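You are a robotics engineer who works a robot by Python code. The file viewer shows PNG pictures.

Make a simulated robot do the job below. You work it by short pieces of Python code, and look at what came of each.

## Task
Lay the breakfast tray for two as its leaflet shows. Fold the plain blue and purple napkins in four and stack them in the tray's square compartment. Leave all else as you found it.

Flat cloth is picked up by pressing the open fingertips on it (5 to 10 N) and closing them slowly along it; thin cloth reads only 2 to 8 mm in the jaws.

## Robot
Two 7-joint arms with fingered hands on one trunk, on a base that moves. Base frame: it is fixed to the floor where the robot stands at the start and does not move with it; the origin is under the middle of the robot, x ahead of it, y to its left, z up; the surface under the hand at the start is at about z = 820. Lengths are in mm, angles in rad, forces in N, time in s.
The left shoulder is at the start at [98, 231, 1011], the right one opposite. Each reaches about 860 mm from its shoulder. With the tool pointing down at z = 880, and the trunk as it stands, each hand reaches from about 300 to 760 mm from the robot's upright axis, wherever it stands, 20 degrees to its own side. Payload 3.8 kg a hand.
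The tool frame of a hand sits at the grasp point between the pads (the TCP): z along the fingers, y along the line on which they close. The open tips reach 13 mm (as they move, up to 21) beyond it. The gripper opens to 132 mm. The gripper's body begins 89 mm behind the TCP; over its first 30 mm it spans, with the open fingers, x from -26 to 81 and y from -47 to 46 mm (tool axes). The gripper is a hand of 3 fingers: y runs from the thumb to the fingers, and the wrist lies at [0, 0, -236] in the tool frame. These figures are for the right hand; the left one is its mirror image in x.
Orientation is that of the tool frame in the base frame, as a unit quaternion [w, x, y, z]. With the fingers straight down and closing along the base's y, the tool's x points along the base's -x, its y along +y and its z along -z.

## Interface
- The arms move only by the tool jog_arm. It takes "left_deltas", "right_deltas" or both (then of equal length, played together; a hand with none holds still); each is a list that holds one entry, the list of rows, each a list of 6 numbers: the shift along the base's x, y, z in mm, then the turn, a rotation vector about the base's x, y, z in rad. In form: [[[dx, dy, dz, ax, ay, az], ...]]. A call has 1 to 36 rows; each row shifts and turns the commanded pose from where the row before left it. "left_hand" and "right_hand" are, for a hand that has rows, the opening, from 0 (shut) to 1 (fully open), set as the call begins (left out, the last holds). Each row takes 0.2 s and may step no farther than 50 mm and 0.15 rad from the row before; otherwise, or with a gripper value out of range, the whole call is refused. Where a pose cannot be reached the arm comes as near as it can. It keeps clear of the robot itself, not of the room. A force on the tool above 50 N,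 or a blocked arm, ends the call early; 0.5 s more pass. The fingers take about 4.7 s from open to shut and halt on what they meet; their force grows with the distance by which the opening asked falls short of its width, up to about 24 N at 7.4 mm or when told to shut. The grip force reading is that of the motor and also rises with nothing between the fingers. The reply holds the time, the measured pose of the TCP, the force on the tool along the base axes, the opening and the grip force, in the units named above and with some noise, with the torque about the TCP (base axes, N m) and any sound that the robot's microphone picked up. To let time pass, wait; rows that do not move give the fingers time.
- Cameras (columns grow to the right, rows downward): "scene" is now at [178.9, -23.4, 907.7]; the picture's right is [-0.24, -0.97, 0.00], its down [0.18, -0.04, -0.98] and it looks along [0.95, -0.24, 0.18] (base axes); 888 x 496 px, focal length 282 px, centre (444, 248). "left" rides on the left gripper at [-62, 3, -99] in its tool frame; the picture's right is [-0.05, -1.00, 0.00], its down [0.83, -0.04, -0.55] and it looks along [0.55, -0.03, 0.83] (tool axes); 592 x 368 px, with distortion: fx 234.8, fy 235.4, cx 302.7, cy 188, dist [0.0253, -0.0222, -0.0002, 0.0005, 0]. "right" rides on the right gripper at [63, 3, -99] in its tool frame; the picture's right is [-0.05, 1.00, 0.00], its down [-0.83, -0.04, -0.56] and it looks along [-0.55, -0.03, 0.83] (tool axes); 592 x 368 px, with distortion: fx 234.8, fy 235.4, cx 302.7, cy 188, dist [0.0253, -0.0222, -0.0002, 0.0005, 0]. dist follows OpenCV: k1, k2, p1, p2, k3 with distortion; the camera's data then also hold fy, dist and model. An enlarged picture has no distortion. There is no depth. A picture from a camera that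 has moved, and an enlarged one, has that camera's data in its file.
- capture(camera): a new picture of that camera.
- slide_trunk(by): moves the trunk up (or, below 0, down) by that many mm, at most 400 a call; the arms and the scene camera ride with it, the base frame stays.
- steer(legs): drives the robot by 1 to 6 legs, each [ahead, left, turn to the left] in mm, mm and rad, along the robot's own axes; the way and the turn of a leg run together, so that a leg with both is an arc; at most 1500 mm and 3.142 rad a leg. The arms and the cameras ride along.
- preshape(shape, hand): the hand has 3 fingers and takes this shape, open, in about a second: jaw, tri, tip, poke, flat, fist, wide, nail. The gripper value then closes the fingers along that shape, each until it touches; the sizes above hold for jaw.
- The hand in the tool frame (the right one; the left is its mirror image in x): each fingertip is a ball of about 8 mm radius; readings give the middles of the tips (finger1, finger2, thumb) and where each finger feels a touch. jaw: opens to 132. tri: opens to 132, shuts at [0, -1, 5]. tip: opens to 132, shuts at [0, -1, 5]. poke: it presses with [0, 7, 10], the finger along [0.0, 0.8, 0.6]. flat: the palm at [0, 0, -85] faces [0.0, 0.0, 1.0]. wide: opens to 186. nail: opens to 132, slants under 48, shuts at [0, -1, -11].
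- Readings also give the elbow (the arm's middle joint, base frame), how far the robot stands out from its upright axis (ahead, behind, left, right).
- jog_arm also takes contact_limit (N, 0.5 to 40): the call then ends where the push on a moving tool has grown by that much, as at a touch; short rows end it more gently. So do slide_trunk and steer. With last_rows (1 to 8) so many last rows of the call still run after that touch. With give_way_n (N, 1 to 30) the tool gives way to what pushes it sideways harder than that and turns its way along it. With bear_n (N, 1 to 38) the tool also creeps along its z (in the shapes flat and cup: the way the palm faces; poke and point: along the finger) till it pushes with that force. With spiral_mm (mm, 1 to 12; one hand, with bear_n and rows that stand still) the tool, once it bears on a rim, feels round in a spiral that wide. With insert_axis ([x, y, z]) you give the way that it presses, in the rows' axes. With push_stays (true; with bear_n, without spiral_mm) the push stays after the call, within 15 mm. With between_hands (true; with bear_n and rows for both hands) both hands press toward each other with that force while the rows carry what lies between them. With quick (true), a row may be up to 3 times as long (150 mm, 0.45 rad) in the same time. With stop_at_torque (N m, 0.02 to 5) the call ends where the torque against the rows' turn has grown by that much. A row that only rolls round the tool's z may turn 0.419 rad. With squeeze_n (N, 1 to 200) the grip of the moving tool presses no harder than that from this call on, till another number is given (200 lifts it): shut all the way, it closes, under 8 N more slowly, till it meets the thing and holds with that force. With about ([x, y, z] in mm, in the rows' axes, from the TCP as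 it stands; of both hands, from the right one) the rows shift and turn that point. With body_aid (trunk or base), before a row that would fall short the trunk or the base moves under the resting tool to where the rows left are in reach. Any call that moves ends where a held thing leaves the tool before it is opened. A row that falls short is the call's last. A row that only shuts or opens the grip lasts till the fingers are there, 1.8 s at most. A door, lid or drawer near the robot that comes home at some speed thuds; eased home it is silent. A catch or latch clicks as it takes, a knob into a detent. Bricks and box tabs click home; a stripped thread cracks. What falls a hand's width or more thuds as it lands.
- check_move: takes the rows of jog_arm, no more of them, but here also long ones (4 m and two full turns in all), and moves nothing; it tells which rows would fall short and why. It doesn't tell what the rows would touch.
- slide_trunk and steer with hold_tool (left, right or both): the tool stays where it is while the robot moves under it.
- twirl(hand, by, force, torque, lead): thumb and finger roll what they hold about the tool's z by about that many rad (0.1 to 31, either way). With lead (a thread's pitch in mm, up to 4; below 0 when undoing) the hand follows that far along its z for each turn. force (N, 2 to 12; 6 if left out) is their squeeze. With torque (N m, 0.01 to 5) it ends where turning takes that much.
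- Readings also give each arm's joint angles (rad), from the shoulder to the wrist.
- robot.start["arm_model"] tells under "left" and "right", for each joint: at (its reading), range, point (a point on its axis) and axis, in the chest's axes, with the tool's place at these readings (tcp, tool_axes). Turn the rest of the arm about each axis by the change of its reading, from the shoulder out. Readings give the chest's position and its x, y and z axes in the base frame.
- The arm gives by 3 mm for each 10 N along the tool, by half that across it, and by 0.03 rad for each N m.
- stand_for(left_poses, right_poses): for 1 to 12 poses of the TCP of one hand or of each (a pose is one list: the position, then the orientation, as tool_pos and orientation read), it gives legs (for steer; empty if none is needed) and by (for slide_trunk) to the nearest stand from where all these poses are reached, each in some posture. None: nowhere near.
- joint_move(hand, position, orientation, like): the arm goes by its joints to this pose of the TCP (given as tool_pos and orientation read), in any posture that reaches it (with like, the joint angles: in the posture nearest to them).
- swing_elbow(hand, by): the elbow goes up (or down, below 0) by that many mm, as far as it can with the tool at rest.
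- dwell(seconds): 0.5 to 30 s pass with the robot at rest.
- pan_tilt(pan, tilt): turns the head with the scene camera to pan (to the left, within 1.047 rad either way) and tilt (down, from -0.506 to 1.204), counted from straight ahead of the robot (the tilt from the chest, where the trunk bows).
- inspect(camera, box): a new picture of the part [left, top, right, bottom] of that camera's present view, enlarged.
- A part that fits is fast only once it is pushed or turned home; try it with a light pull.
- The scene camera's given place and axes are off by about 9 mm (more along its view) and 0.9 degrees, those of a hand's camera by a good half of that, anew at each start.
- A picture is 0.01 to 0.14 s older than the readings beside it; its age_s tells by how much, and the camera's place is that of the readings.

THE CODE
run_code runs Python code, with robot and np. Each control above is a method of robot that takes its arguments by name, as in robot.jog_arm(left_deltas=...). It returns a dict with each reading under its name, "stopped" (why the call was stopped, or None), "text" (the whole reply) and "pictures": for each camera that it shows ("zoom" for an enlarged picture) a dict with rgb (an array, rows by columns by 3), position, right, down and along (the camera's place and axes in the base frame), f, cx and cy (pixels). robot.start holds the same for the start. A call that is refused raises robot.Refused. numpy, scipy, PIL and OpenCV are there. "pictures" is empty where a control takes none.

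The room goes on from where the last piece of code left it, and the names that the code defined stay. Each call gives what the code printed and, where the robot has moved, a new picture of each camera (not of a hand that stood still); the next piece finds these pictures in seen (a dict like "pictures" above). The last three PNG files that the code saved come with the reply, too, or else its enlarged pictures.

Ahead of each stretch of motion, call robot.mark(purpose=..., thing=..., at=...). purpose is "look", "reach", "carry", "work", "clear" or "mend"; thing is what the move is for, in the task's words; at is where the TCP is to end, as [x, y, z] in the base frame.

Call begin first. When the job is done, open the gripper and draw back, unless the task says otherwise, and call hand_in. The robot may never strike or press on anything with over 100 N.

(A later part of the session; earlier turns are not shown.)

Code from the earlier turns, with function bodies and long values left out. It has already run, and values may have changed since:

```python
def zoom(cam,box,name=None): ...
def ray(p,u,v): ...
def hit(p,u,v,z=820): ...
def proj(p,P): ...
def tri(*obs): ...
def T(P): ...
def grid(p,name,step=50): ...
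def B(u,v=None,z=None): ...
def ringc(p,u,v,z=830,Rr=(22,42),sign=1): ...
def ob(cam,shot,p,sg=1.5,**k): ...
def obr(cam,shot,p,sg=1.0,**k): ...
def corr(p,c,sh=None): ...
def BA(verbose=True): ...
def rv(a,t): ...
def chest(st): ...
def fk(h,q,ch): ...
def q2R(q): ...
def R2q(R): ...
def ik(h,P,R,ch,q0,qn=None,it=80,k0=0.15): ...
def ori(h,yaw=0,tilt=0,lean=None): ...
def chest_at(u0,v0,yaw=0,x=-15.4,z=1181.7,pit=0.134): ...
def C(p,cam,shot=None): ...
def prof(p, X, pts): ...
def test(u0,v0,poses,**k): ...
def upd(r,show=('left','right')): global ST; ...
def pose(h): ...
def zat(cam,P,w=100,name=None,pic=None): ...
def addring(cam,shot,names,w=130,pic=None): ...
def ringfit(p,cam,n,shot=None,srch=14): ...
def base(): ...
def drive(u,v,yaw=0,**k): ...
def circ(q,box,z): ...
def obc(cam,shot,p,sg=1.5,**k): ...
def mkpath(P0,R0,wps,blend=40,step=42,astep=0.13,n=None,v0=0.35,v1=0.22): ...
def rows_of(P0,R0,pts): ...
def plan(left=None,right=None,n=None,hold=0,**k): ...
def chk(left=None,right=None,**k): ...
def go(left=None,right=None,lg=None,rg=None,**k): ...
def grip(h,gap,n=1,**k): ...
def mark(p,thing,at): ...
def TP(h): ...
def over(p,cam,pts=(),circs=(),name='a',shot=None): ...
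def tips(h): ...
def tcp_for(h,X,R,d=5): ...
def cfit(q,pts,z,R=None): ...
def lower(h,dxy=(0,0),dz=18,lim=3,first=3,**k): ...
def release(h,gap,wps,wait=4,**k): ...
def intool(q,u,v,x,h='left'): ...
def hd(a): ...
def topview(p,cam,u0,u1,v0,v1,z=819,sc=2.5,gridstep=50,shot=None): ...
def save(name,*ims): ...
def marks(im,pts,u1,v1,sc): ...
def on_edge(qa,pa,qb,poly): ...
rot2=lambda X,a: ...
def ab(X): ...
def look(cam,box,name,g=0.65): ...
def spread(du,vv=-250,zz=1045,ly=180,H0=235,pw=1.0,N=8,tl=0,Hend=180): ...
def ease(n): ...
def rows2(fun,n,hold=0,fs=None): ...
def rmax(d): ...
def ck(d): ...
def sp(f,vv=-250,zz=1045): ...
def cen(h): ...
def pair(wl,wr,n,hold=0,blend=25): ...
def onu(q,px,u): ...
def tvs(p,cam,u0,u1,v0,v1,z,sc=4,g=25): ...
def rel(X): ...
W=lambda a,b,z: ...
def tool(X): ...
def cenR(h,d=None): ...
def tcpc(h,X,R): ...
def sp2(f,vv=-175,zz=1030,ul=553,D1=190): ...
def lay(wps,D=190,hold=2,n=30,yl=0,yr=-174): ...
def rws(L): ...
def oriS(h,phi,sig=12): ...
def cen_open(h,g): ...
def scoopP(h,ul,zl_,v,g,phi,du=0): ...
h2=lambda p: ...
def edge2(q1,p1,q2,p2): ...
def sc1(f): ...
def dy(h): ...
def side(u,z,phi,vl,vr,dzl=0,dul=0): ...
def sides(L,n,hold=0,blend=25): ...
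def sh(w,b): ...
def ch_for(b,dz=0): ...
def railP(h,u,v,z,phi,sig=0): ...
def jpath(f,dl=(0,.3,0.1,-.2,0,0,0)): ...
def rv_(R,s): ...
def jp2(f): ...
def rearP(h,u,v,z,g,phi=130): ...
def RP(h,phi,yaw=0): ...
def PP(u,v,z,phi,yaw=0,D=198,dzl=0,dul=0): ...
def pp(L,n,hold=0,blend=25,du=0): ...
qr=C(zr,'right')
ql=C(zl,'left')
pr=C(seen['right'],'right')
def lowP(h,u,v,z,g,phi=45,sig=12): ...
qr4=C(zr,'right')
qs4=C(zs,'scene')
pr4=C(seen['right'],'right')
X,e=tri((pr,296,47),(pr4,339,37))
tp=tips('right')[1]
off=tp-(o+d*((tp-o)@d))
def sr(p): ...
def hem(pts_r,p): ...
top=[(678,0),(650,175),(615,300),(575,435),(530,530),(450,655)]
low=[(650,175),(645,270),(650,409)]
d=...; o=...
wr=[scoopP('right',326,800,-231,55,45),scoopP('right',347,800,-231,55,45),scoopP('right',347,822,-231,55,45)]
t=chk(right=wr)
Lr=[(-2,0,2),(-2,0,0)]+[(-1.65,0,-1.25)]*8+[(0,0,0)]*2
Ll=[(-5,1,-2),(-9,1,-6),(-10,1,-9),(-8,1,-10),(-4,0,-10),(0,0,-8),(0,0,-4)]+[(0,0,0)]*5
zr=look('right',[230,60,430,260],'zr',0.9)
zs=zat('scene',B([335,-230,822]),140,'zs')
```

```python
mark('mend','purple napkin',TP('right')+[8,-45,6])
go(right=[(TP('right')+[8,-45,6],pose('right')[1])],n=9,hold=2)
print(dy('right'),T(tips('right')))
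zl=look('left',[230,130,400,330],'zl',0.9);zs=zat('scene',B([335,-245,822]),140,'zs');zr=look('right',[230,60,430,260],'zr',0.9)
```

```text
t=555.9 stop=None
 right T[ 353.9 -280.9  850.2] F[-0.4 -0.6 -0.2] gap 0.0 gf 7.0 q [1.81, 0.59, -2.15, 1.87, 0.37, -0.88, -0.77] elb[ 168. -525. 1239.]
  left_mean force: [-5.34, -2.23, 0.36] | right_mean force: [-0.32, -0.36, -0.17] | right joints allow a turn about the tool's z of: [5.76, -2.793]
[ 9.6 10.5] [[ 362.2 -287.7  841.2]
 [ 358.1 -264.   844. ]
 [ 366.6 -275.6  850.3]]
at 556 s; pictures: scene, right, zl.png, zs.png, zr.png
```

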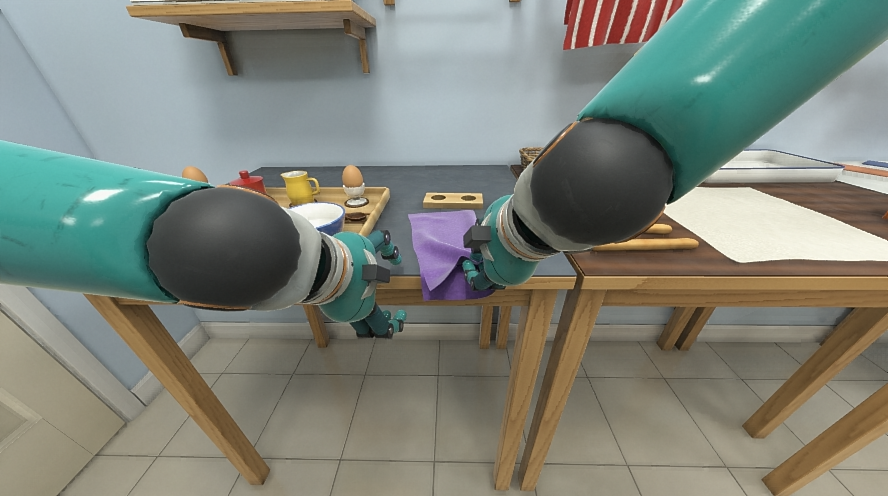

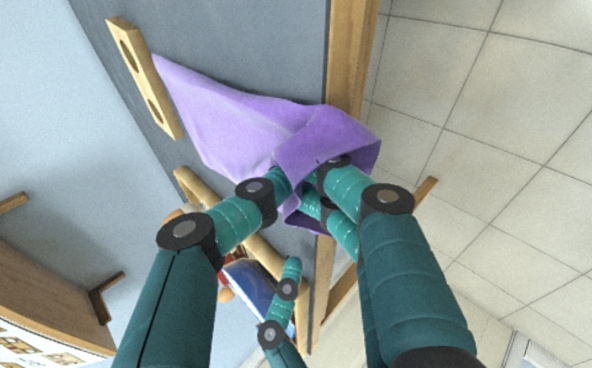

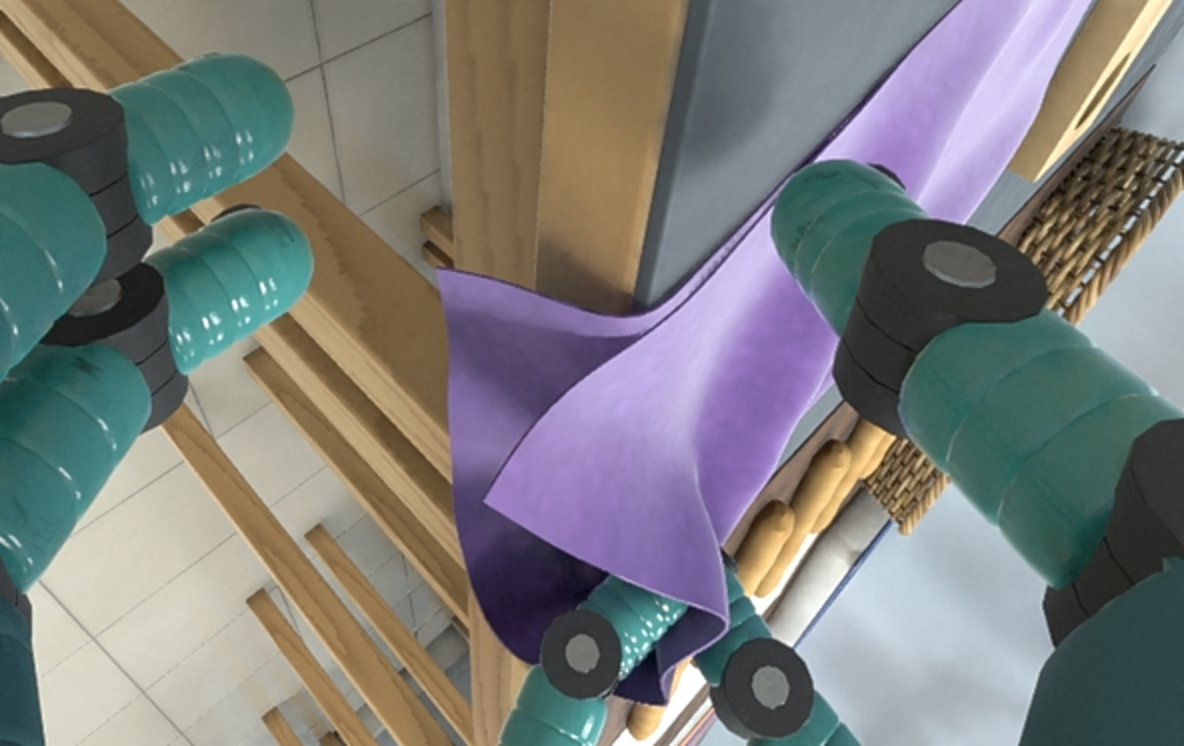

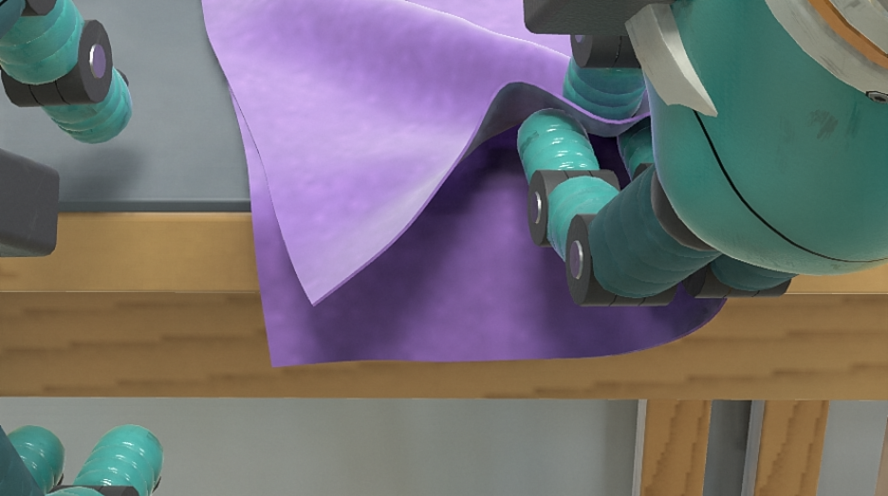

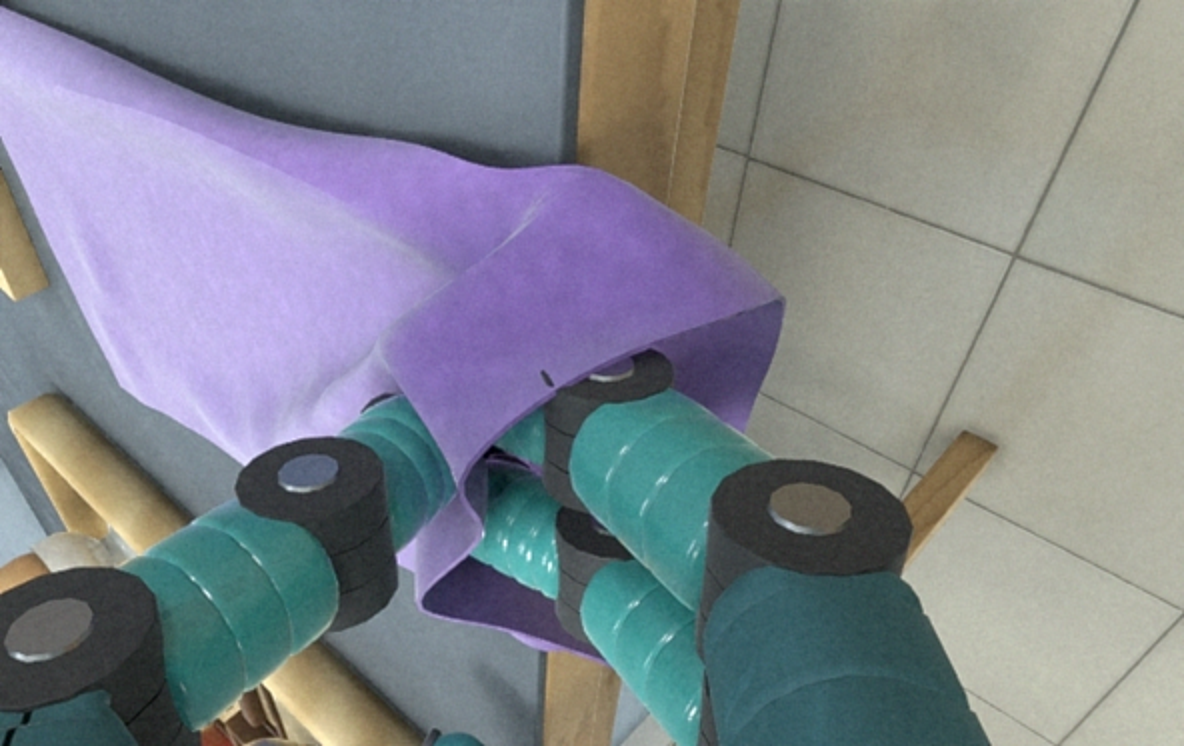

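```python
mark('reach','purple napkin',[318,-305,815])
Lr=[(0,0,0)]*2+[(-2,0,-1),(-4,0,-1),(-7,0,-2),(-8,-2,-3),(-8,-5,-5),(-5,-7,-7),(-2,-7,-8),(0,-4,-6),(0,-2,-3),(0,0,0)]
Ll=[(0,0,0)]*3+[(-2,-2,0),(-2,-5,0),(-1,-8,0),(0,-10,0),(0,-10,-1),(0,-10,-1),(0,-7,-1),(0,-3,0),(0,0,0)]
d=dict(left_deltas=rws(Ll),right_deltas=rws(Lr))
if ck(d):
    upd(robot.jog_arm(**d,right_hand=62/132))
    print(T(tips('right')),T(tips('left')))
    zl=look('left',[220,100,390,280],'zl',0.9);zs=zat('scene',B([335,-255,812]),140,'zs');zr=look('right',[230,90,400,270],'zr',0.9)
```

```text
{'left_deltas': (np.float64(10.0), np.float64(0.0)), 'right_deltas': (np.float64(11.0), np.float64(0.0))} ['every row is in reach']
t=559.4 stop=None
 left T[ 325.7 -221.3  814.1] F[-4.9 -3.1  0.5] gap 61.8 gf 0.1 q [1.17, 0.65, -1.48, 1.87, 0.25, -1.15, -1.42] elb[ 120.  112. 1063.]
 right T[ 318.5 -308.4  813.7] F[-0.2 -0.4  0.4] gap 61.4 gf 0.1 q [1.72, 0.62, -2.19, 1.95, 0.21, -0.98, -0.69] elb[ 168. -545. 1209.]
  left joints allow a turn about the tool's z of: [2.793, -3.491] | right joints allow a turn about the tool's z of: [5.76, -2.793]
[[ 301.2 -315.4  779.5]
 [ 297.7 -291.8  783.3]
 [ 354.3 -303.2  838.1]] [[ 301.1 -209.9  779.4]
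 [ 296.7 -233.3  782.5]
 [ 354.9 -222.1  836.9]]
at 559 s; pictures: scene, right, left, zl.png, zs.png, zr.png
```

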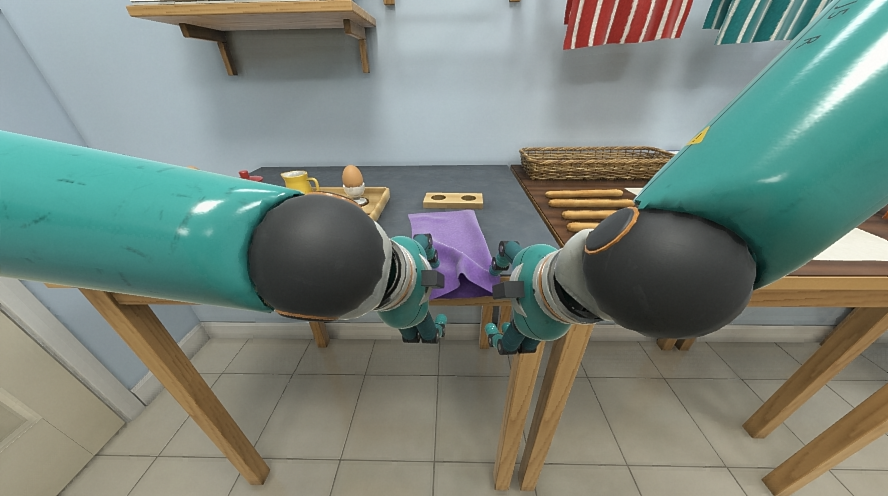

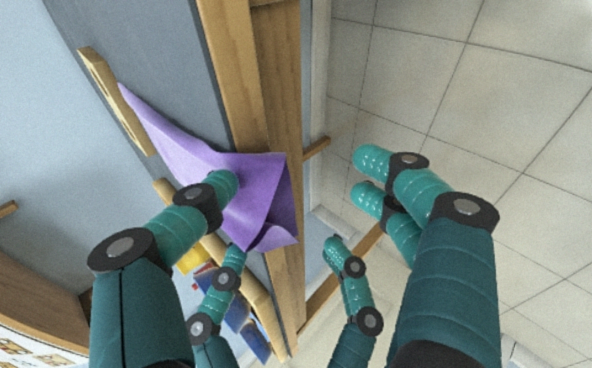

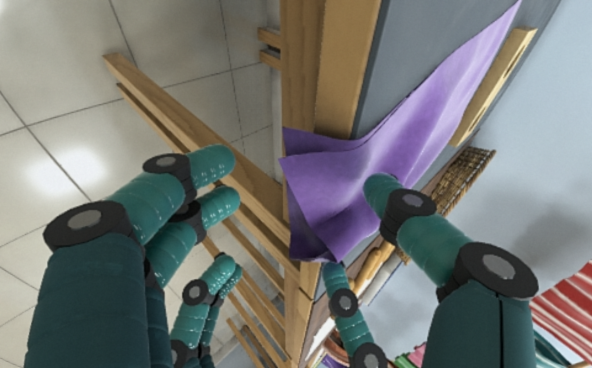

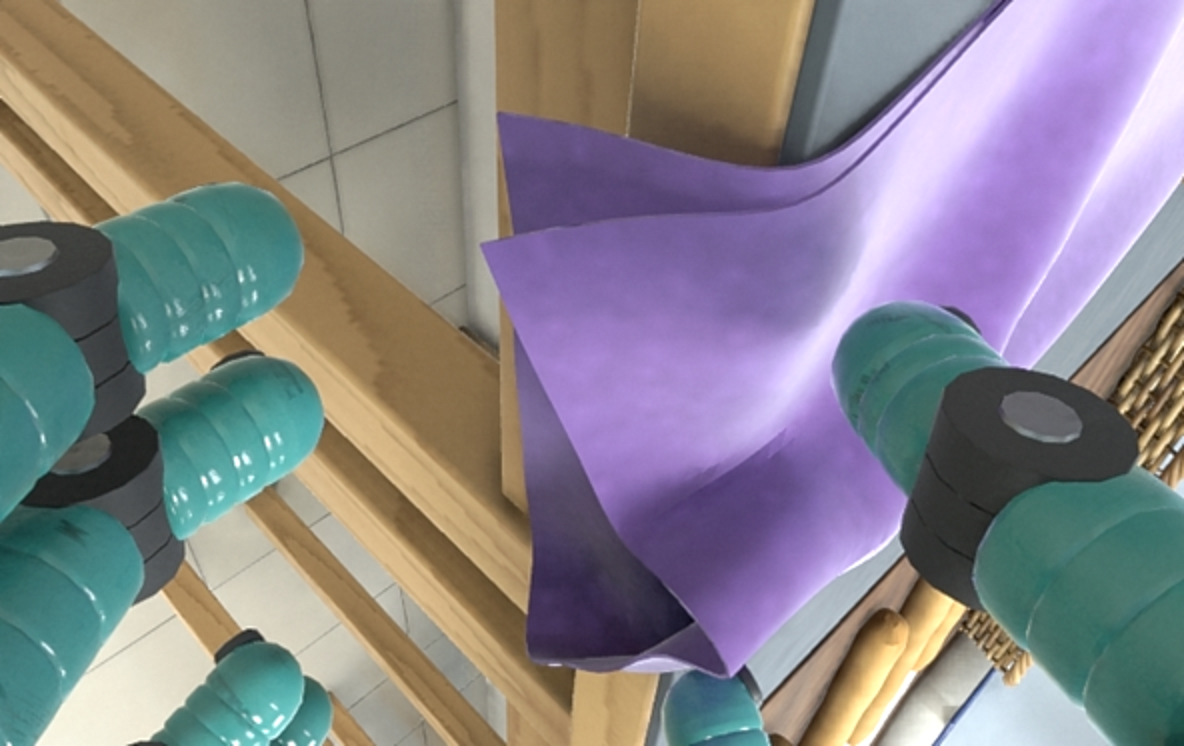

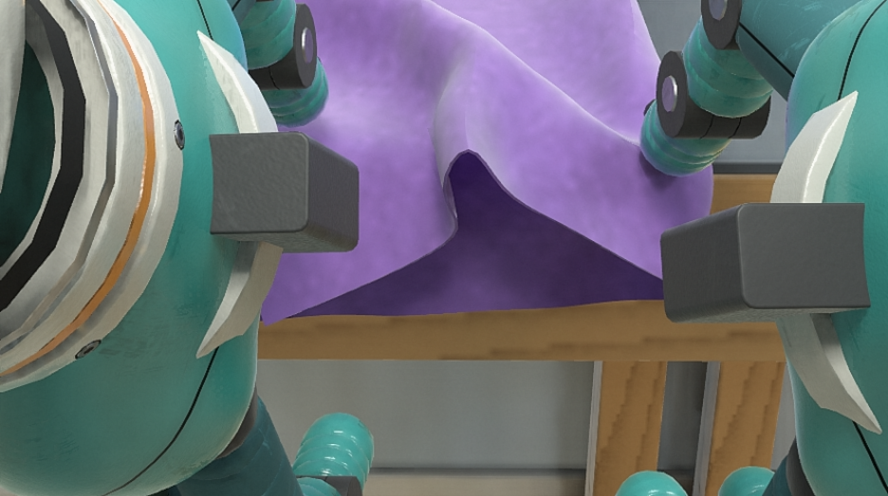

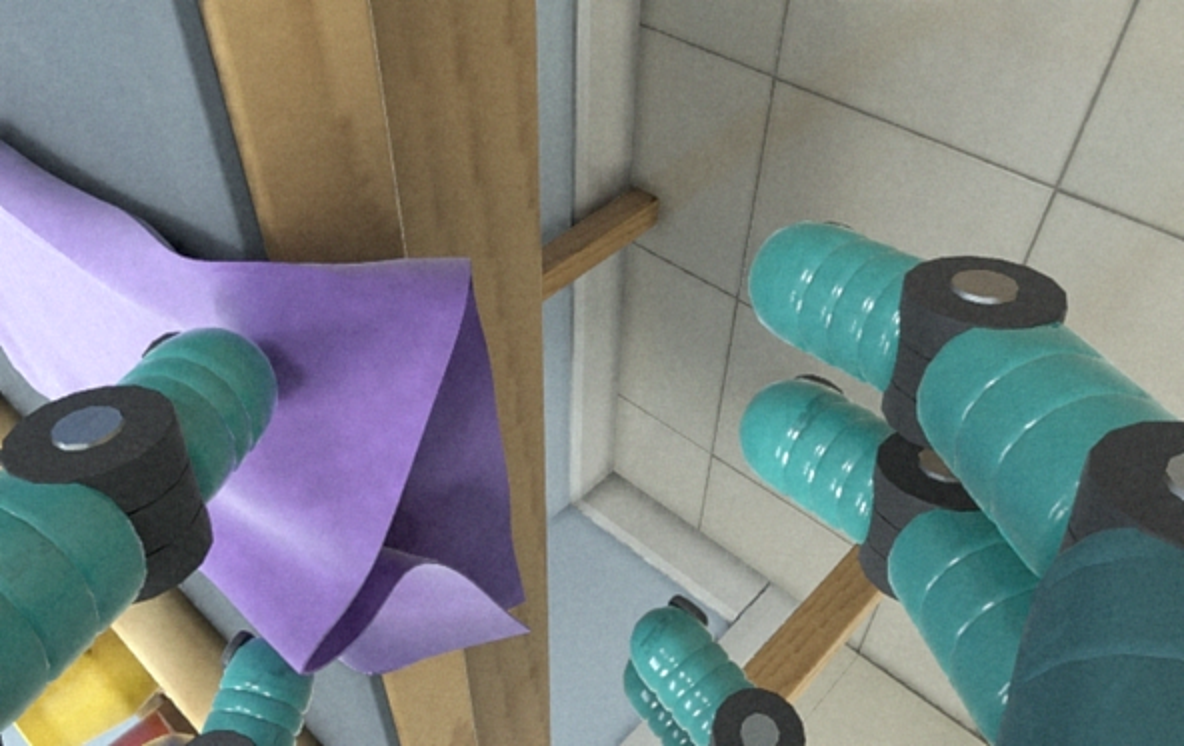

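```python
ql5=C(zl,'left');qr5=C(zr,'right');qs5=C(zs,'scene')
X,e=tri((ql,*h2((556,287))),(ql5,*h2((498,113))));print('lowcorner ll',T(X),e)
for nm,a,b in[('low',(498,113),(523,600)),('top',(481,245),(528,632)),('fold',(530,660),(470,259)),('pleat',(730,675),(305,673))]:
    X,e=tri((ql5,*h2(a)),(qr5,*h2(b)));print(nm,T(X),e)
X,e=tri((ql5,*h2((481,245))),(qs5,260,324));print('top ls',T(X),e)
for p in[(498,113),(481,245),(520,340),(630,135),(785,160)]:
    o,d=ray(ql5,*h2(p));o=T(o);d=T(d);print(p,[(o+d*(u-o[0])/d[0]).round().tolist() for u in(325,335,345,355)])
# apron recess from the right camera: slab's lower edge and apron's lower edge
for q,p in[(qr5,(385,100)),(qr5,(537,100))]:
    o,d=ray(q,*h2(p));o=T(o);d=T(d);print(p,[(o+d*(u-o[0])/d[0]).round().tolist() for u in(360,370,380,390)])
o,d=ray(qs5,500,361);o=T(o);d=T(d);print('scene apron',[(o+d*(u-o[0])/d[0]).round().tolist() for u in(360,370,380,390)])
```

```text
lowcorner ll [ 343.6 -212.6  775. ] [0.3, 0.3]
low [ 341.6 -206.7  787.3] [6.7, 6.7]
top [ 330.9 -216.4  796.3] [6.5, 6.5]
fold [ 331.9 -314.7  802.5] [4.3, 4.3]
pleat [ 331.3 -264.4  842.2] [4.2, 4.2]
top ls [ 325.3 -213.6  796.1] [2.1, 2.1]
(498, 113) [[325.0, -195.0, 797.0], [335.0, -205.0, 785.0], [345.0, -214.0, 773.0], [355.0, -224.0, 761.0]]
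(481, 245) [[325.0, -215.0, 793.0], [335.0, -227.0, 781.0], [345.0, -240.0, 768.0], [355.0, -253.0, 756.0]]
(520, 340) [[325.0, -225.0, 800.0], [335.0, -240.0, 789.0], [345.0, -255.0, 778.0], [355.0, -269.0, 767.0]]
(630, 135) [[325.0, -189.0, 815.0], [335.0, -197.0, 806.0], [345.0, -205.0, 798.0], [355.0, -214.0, 789.0]]
(785, 160) [[325.0, -183.0, 831.0], [335.0, -190.0, 825.0], [345.0, -198.0, 819.0], [355.0, -205.0, 813.0]]
(385, 100) [[360.0, -325.0, 797.0], [370.0, -318.0, 790.0], [380.0, -312.0, 783.0], [390.0, -305.0, 776.0]]
(537, 100) [[360.0, -312.0, 768.0], [370.0, -305.0, 758.0], [380.0, -297.0, 748.0], [390.0, -289.0, 738.0]]
scene apron [[360.0, -270.0, 756.0], [370.0, -270.0, 747.0], [380.0, -271.0, 738.0], [390.0, -272.0, 729.0]]
at 559 s; pictures: none, as the robot has not moved
```

```python
wl=[lowP('left',310,-230,764,85,55),lowP('left',350,-232,763,85,58)]
wr=[lowP('right',285,-318,790,62),lowP('right',278,-325,800,62)]
d=pair(wl,wr,10,2,8)
if ck(d):
    mark('reach','purple napkin',wl[-1][0])
    upd(robot.jog_arm(**d,left_hand=85/132))
    print(T(tips('left')),T(tips('right')))
    zl=look('left',[160,100,380,290],'zl',0.9);zr=look('right',[230,130,380,300],'zr',0.9);zs=zat('scene',B([335,-245,802]),140,'zs')
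```

```text
{'left_deltas': (np.float64(11.0), np.float64(0.043)), 'right_deltas': (np.float64(6.0), np.float64(0.001))} ['every row is in reach']
t=561.9 stop=None
 left T[ 374.3 -231.5  810.6] F[-6.7 -3.9  0.3] gap 82.1 gf 0.0 q [1.12, 0.56, -1.5, 1.69, -0.06, -1.1, -1.35] elb[ 117.   90. 1039.]
 right T[ 296.7 -330.   831.3] F[-0.6 -0.4 -0.1] gap 61.4 gf 0.1 q [1.74, 0.7, -2.21, 2.09, 0.16, -1.03, -0.68] elb[ 160. -569. 1224.]
  left_mean force: [-7.23, -2.27, 0.36] | right_mean force: [-0.54, -0.03, -0.01] | left joints allow a turn about the tool's z of: [2.793, -3.316] | right joints allow a turn about the tool's z of: [5.934, -2.793]
[[ 352.4 -220.4  761.2]
 [ 347.8 -244.9  763.6]
 [ 403.5 -232.4  849.2]] [[ 279.5 -336.7  797. ]
 [ 275.9 -313.1  801. ]
 [ 332.5 -324.9  855.8]]
at 562 s; pictures: scene, right, left, zl.png, zr.png, zs.png
```

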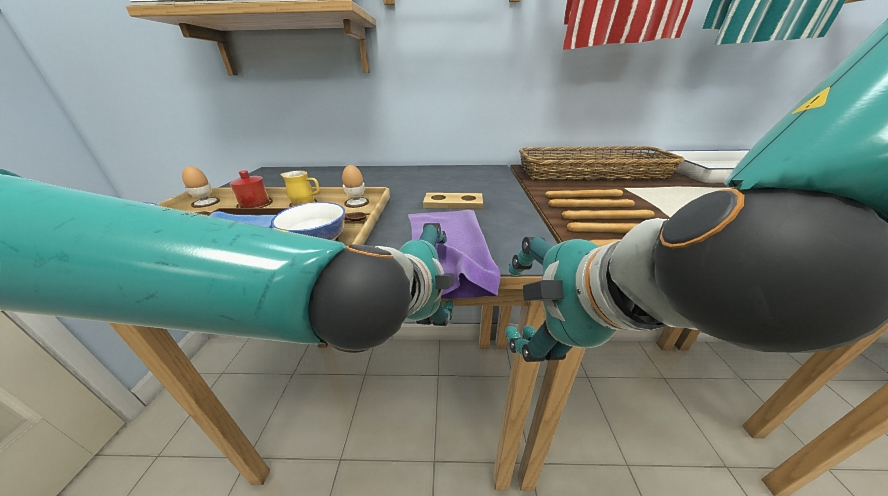

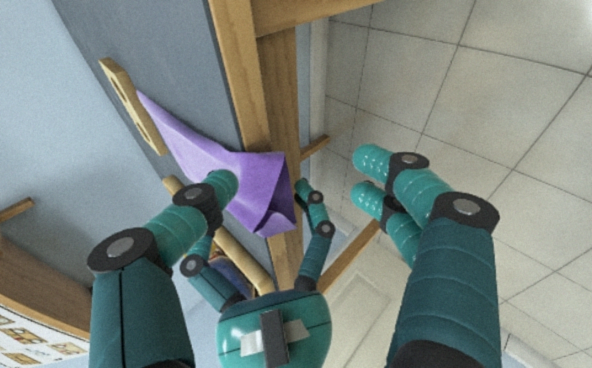

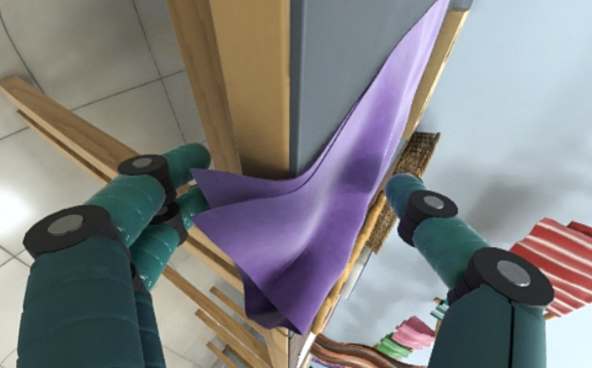

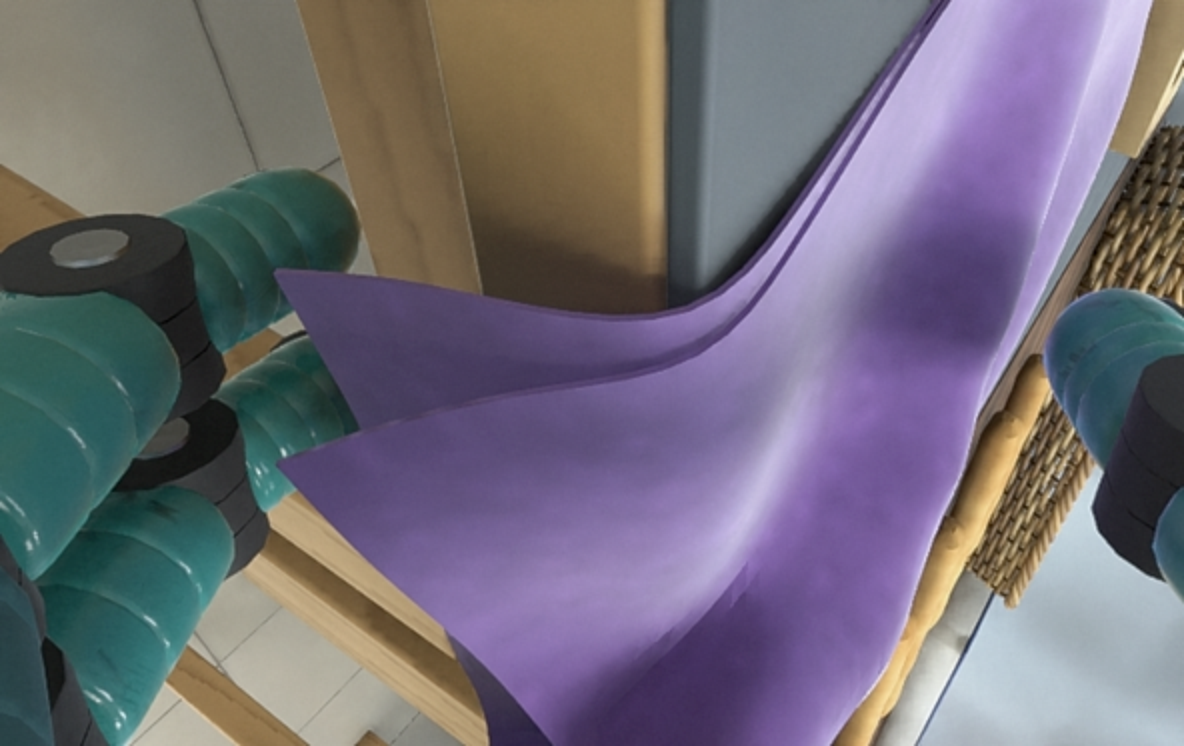

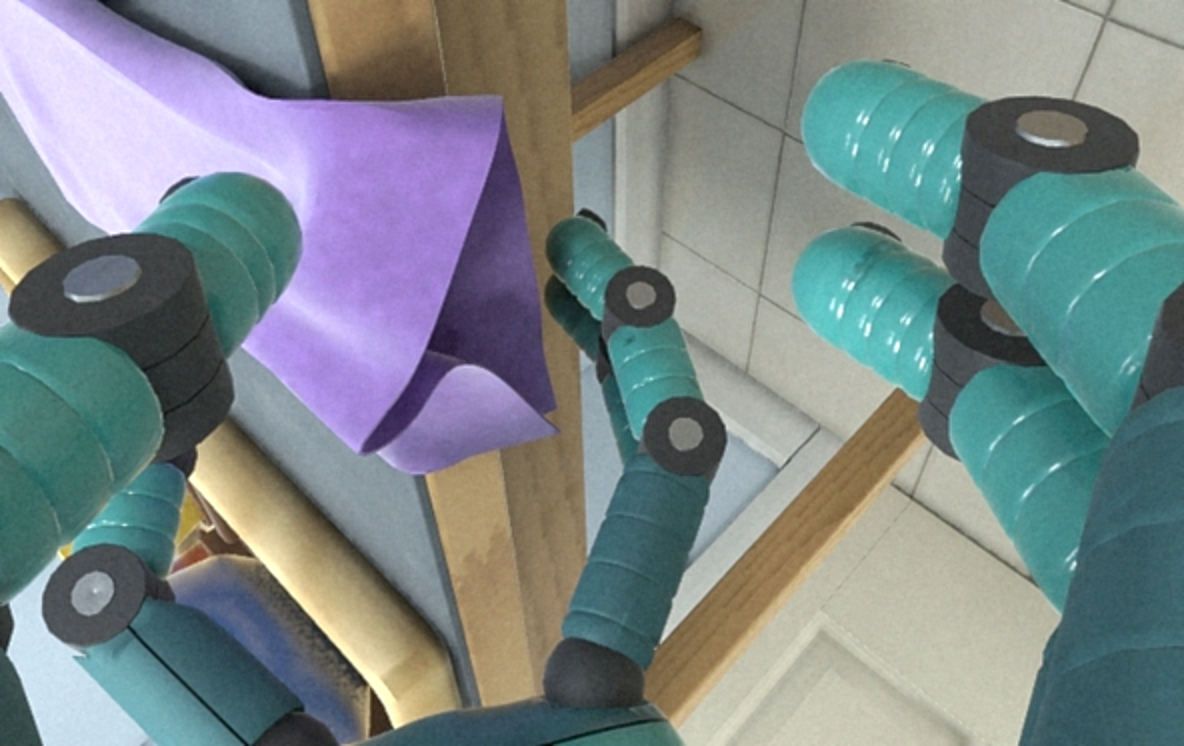

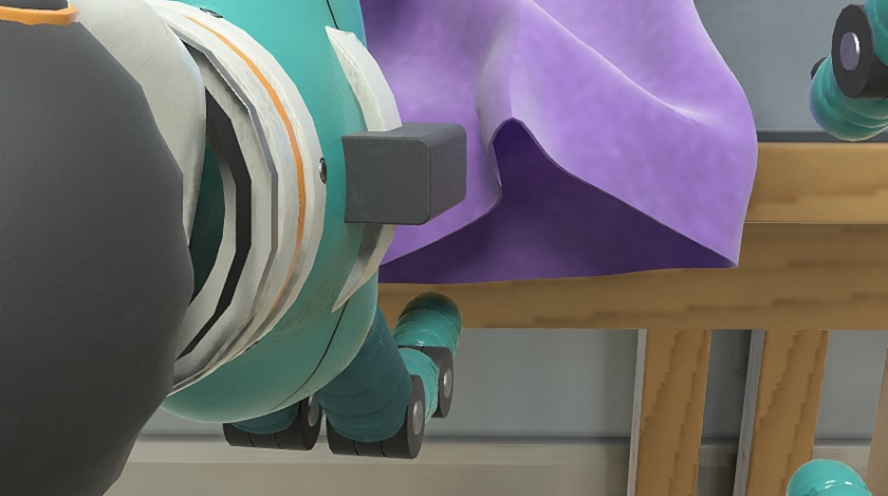

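```python
ql6=C(zl,'left')
for nm,a,b in[('low',(498,113),(275,269)),('top',(481,245),(277,462))]:
    X,e=tri((ql5,*h2(a)),(ql6,*h2(b)));print(nm,T(X),e)
print('edge',edge2(ql5,(795,100),ql6,(667,150)),'slab low',edge2(ql5,(633,60),ql6,(458,160)))
```

```text
low [ 339.3 -208.7  779.7] [0.1, 0.1]
top [ 328.4 -219.   789.1] [0.1, 0.1]
edge [353.2 814. ] slab low [357.6 785.9]
at 562 s; pictures: none, as the robot has not moved
```

```python
mark('reach','purple napkin',[352,-235,848])
go(left=[scoopP('left',347,771,-234,82,58),scoopP('left',338,781,-235,82,58),scoopP('left',333,797,-235,82,58)],n=6,blend=4)
def sc2(f):
    g=82-56*f;fz=min(1,f*1.3);return {'left':scoopP('left',333+6*f,797+31*fz,-235,g,58-8*f)}
d=rows2(sc2,10,1,fs=np.arange(1,11)/10)
if ck(d):
    upd(robot.jog_arm(**d,left_hand=26/132),show=['left'])
    print(T(tips('left')))
    zl=look('left',[190,100,380,290],'zl',0.9);zr=look('right',[180,130,340,300],'zr',0.9);zs=zat('scene',B([335,-245,822]),140,'zs')
```

```text
t=563.4 stop=None
 left T[ 356.4 -233.5  843.8] F[-6.2 -3.9  0.2] gap 82.1 gf 0.1 q [1.15, 0.6, -1.48, 1.83, -0.01, -1.2, -1.38] elb[ 121.   98. 1053.]
  left joints allow a turn about the tool's z of: [2.793, -3.316]
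{'left_deltas': (np.float64(3.0), np.float64(0.014))} ['every row is in reach']
t=565.8 stop=None
 left T[ 351.5 -233.9  850.4] F[-5.3 -3.8  0.8] gap 25.5 gf 0.1 q [1.21, 0.64, -1.44, 1.86, 0.22, -1.17, -1.44] elb[ 128.  102. 1073.]
  left joints allow a turn about the tool's z of: [2.793, -3.491]
[[ 341.2 -223.5  827.2]
 [ 337.1 -246.7  829. ]
 [ 366.6 -234.6  861.3]]
at 566 s; pictures: scene, left, zl.png, zr.png, zs.png
```

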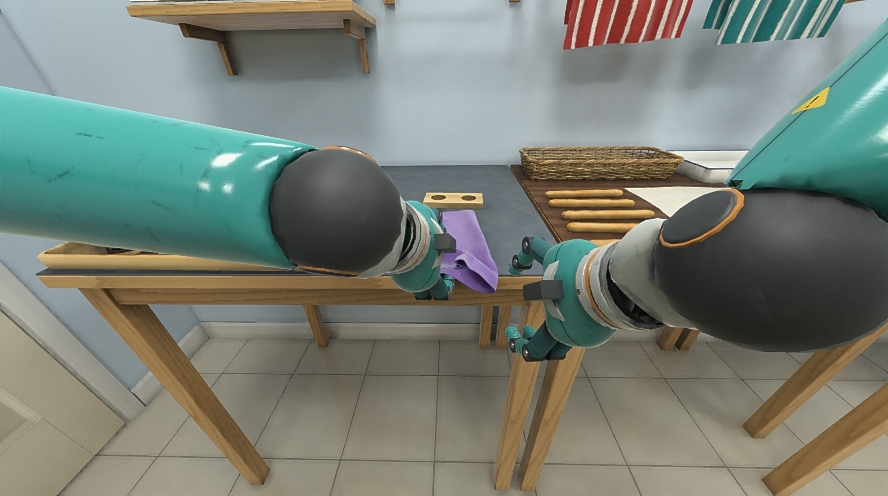

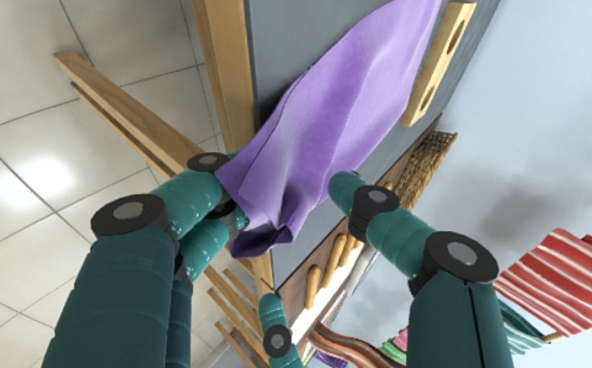

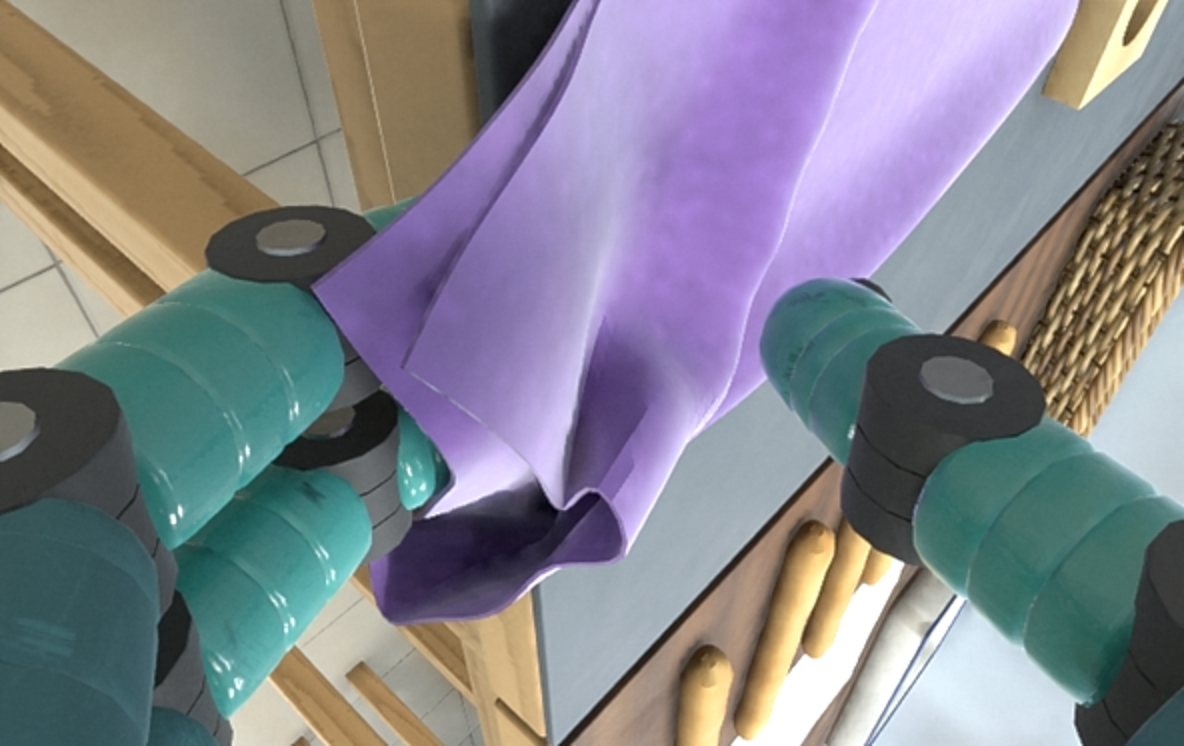

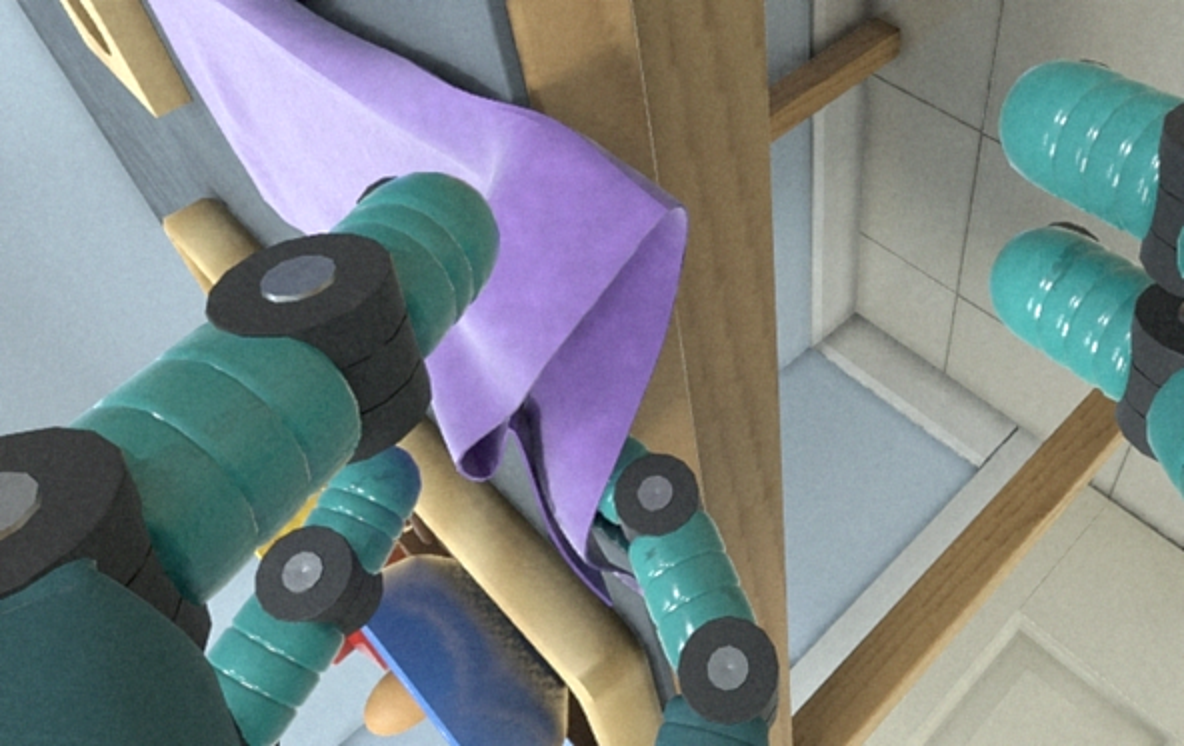

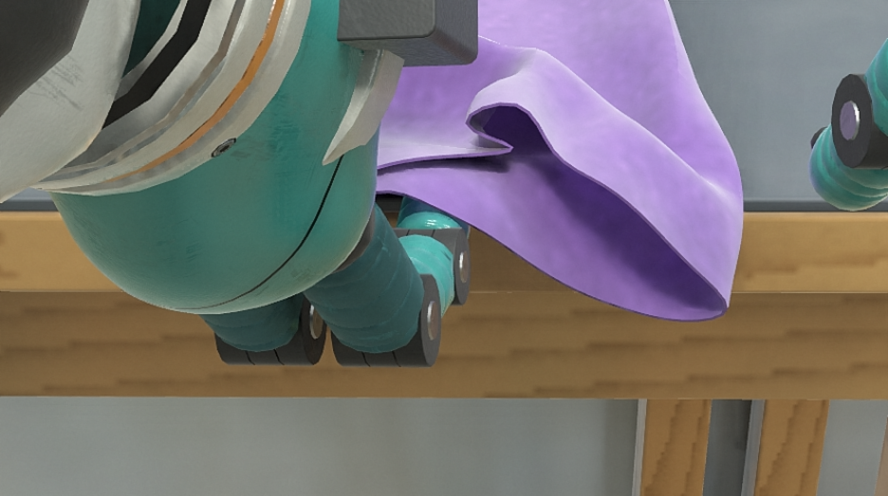

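```python
ql7=C(zl,'left');qs7=C(zs,'scene')
for nm,p in[('low corner',(312,287)),('top corner',(403,368)),('top hem',(480,420)),('top hem2',(558,508)),('low hem',(450,475))]:
    o,d=ray(ql7,*h2(p));o=T(o);d=T(d);print(nm,[(o+d*(z-o[2])/d[2]).round().tolist() for z in(832,837,842)])
X,e=tri((ql7,*h2((558,508))),(qs7,511,149));print('pleat foot',T(X),e)
```

```text
low corner [[318.0, -212.0, 832.0], [316.0, -208.0, 837.0], [313.0, -203.0, 842.0]]
top corner [[325.0, -229.0, 832.0], [322.0, -223.0, 837.0], [320.0, -217.0, 842.0]]
top hem [[334.0, -246.0, 832.0], [331.0, -239.0, 837.0], [327.0, -232.0, 842.0]]
top hem2 [[347.0, -280.0, 832.0], [342.0, -270.0, 837.0], [338.0, -260.0, 842.0]]
low hem [[328.0, -252.0, 832.0], [325.0, -244.0, 837.0], [322.0, -237.0, 842.0]]
pleat foot [ 338.4 -258.9  844.2] [2.0, 2.0]
at 566 s; pictures: none, as the robot has not moved
```

```python
mark('reach','purple napkin',TP('left')+[0,1,-3])
upd(robot.jog_arm(left_deltas=rws([(0,0.4,-1)]*3+[(0,0,0)]*5),left_hand=0,squeeze_n=7),show=['left'])
print(dy('left'),cen('left'))
zl=look('left',[210,110,380,270],'zl',0.9);zr=look('right',[180,130,340,300],'zr',0.9)
```

```text
t=567.8 stop=None
 left T[ 351.3 -232.9  846.8] F[-5.6 -3.7  0.7] gap 0.0 gf 7.3 q [1.2, 0.63, -1.45, 1.85, 0.21, -1.16, -1.44] elb[ 127.  103. 1071.]
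  left_mean force: [-6.25, -2.18, 0.68] | right_mean force: [-0.54, -0.1, -0.02] | left joints allow a turn about the tool's z of: [2.793, -3.491]
[12.8 12.7] [ 352.9 -234.1  839.8]
at 568 s; pictures: scene, left, zl.png, zr.png
```

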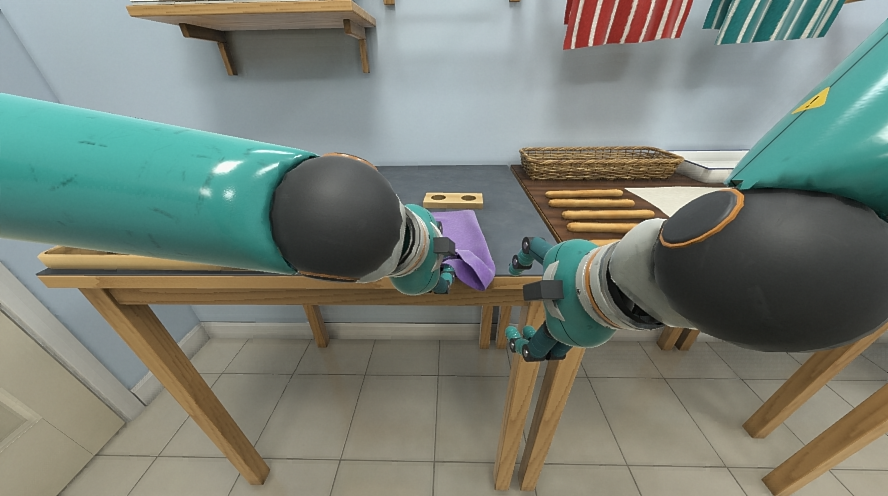

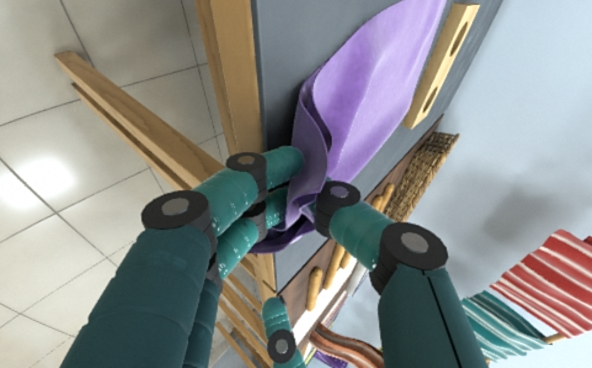

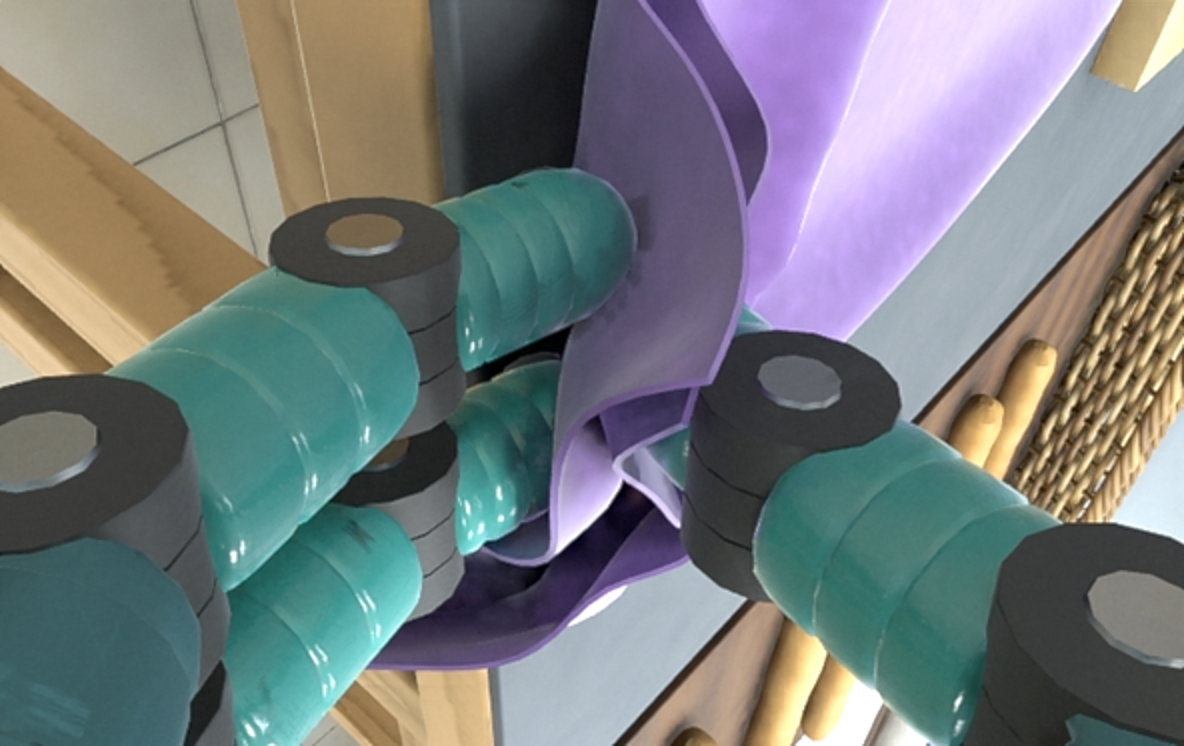

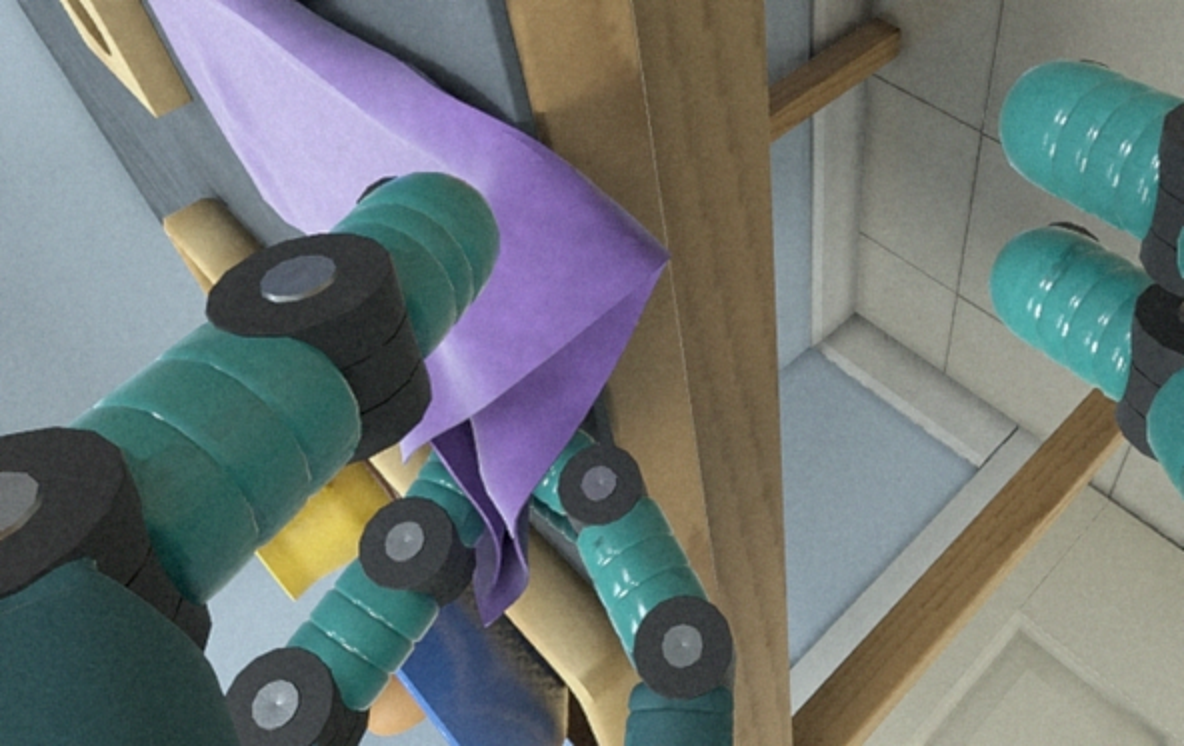

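```python
wl=[(np.array([385,-222,950.]),oriS('left',38,8)),(np.array([430,-210,1125.]),oriS('left',15,-2))]
wr=[(np.array([350,-365,930.]),oriS('right',35,22)),(np.array([430,-368,1085.]),oriS('right',15,33))]
d=pair(wl,wr,16,4,25)
if ck(d):
    mark('carry','purple napkin',wl[-1][0])
    upd(robot.jog_arm(**d,right_hand=55/132));print(dy('left'),cen('left'),cen('right'))
    zs=look('scene',[380,0,560,220],'zs',0.8)
```

```text
{'left_deltas': (np.float64(22.0), np.float64(0.054)), 'right_deltas': (np.float64(23.0), np.float64(0.049))} ['every row is in reach']
t=573.6 stop=None
 left T[ 432.5 -211.  1132.1] F[-1.9 -1.5  0.4] gap 0.0 gf 7.0 q [1.91, 0.45, -1.18, 0.89, 1.46, -1.67, -2.31] elb[ 161.  -21. 1284.]
 right T[ 425.4 -375.1 1090.7] F[-0.4 -0.1 -0.4] gap 55.7 gf 0.0 q [1.39, 0.87, -0.72, 1.27, 1.68, -1.42, -2.57] elb[ 130. -640. 1178.]
  left_mean force: [-1.96, -1.02, 0.36] | right_mean force: [-0.21, -0.09, -0.16] | left joints allow a turn about the tool's z of: [0.698, -5.411] | right joints allow a turn about the tool's z of: [5.585, -0.349]
[11.3 12.7] [ 430.2 -210.8 1125.5] [ 430.2 -367.4 1085.5]
at 574 s; pictures: scene, right, left, zs.png
```

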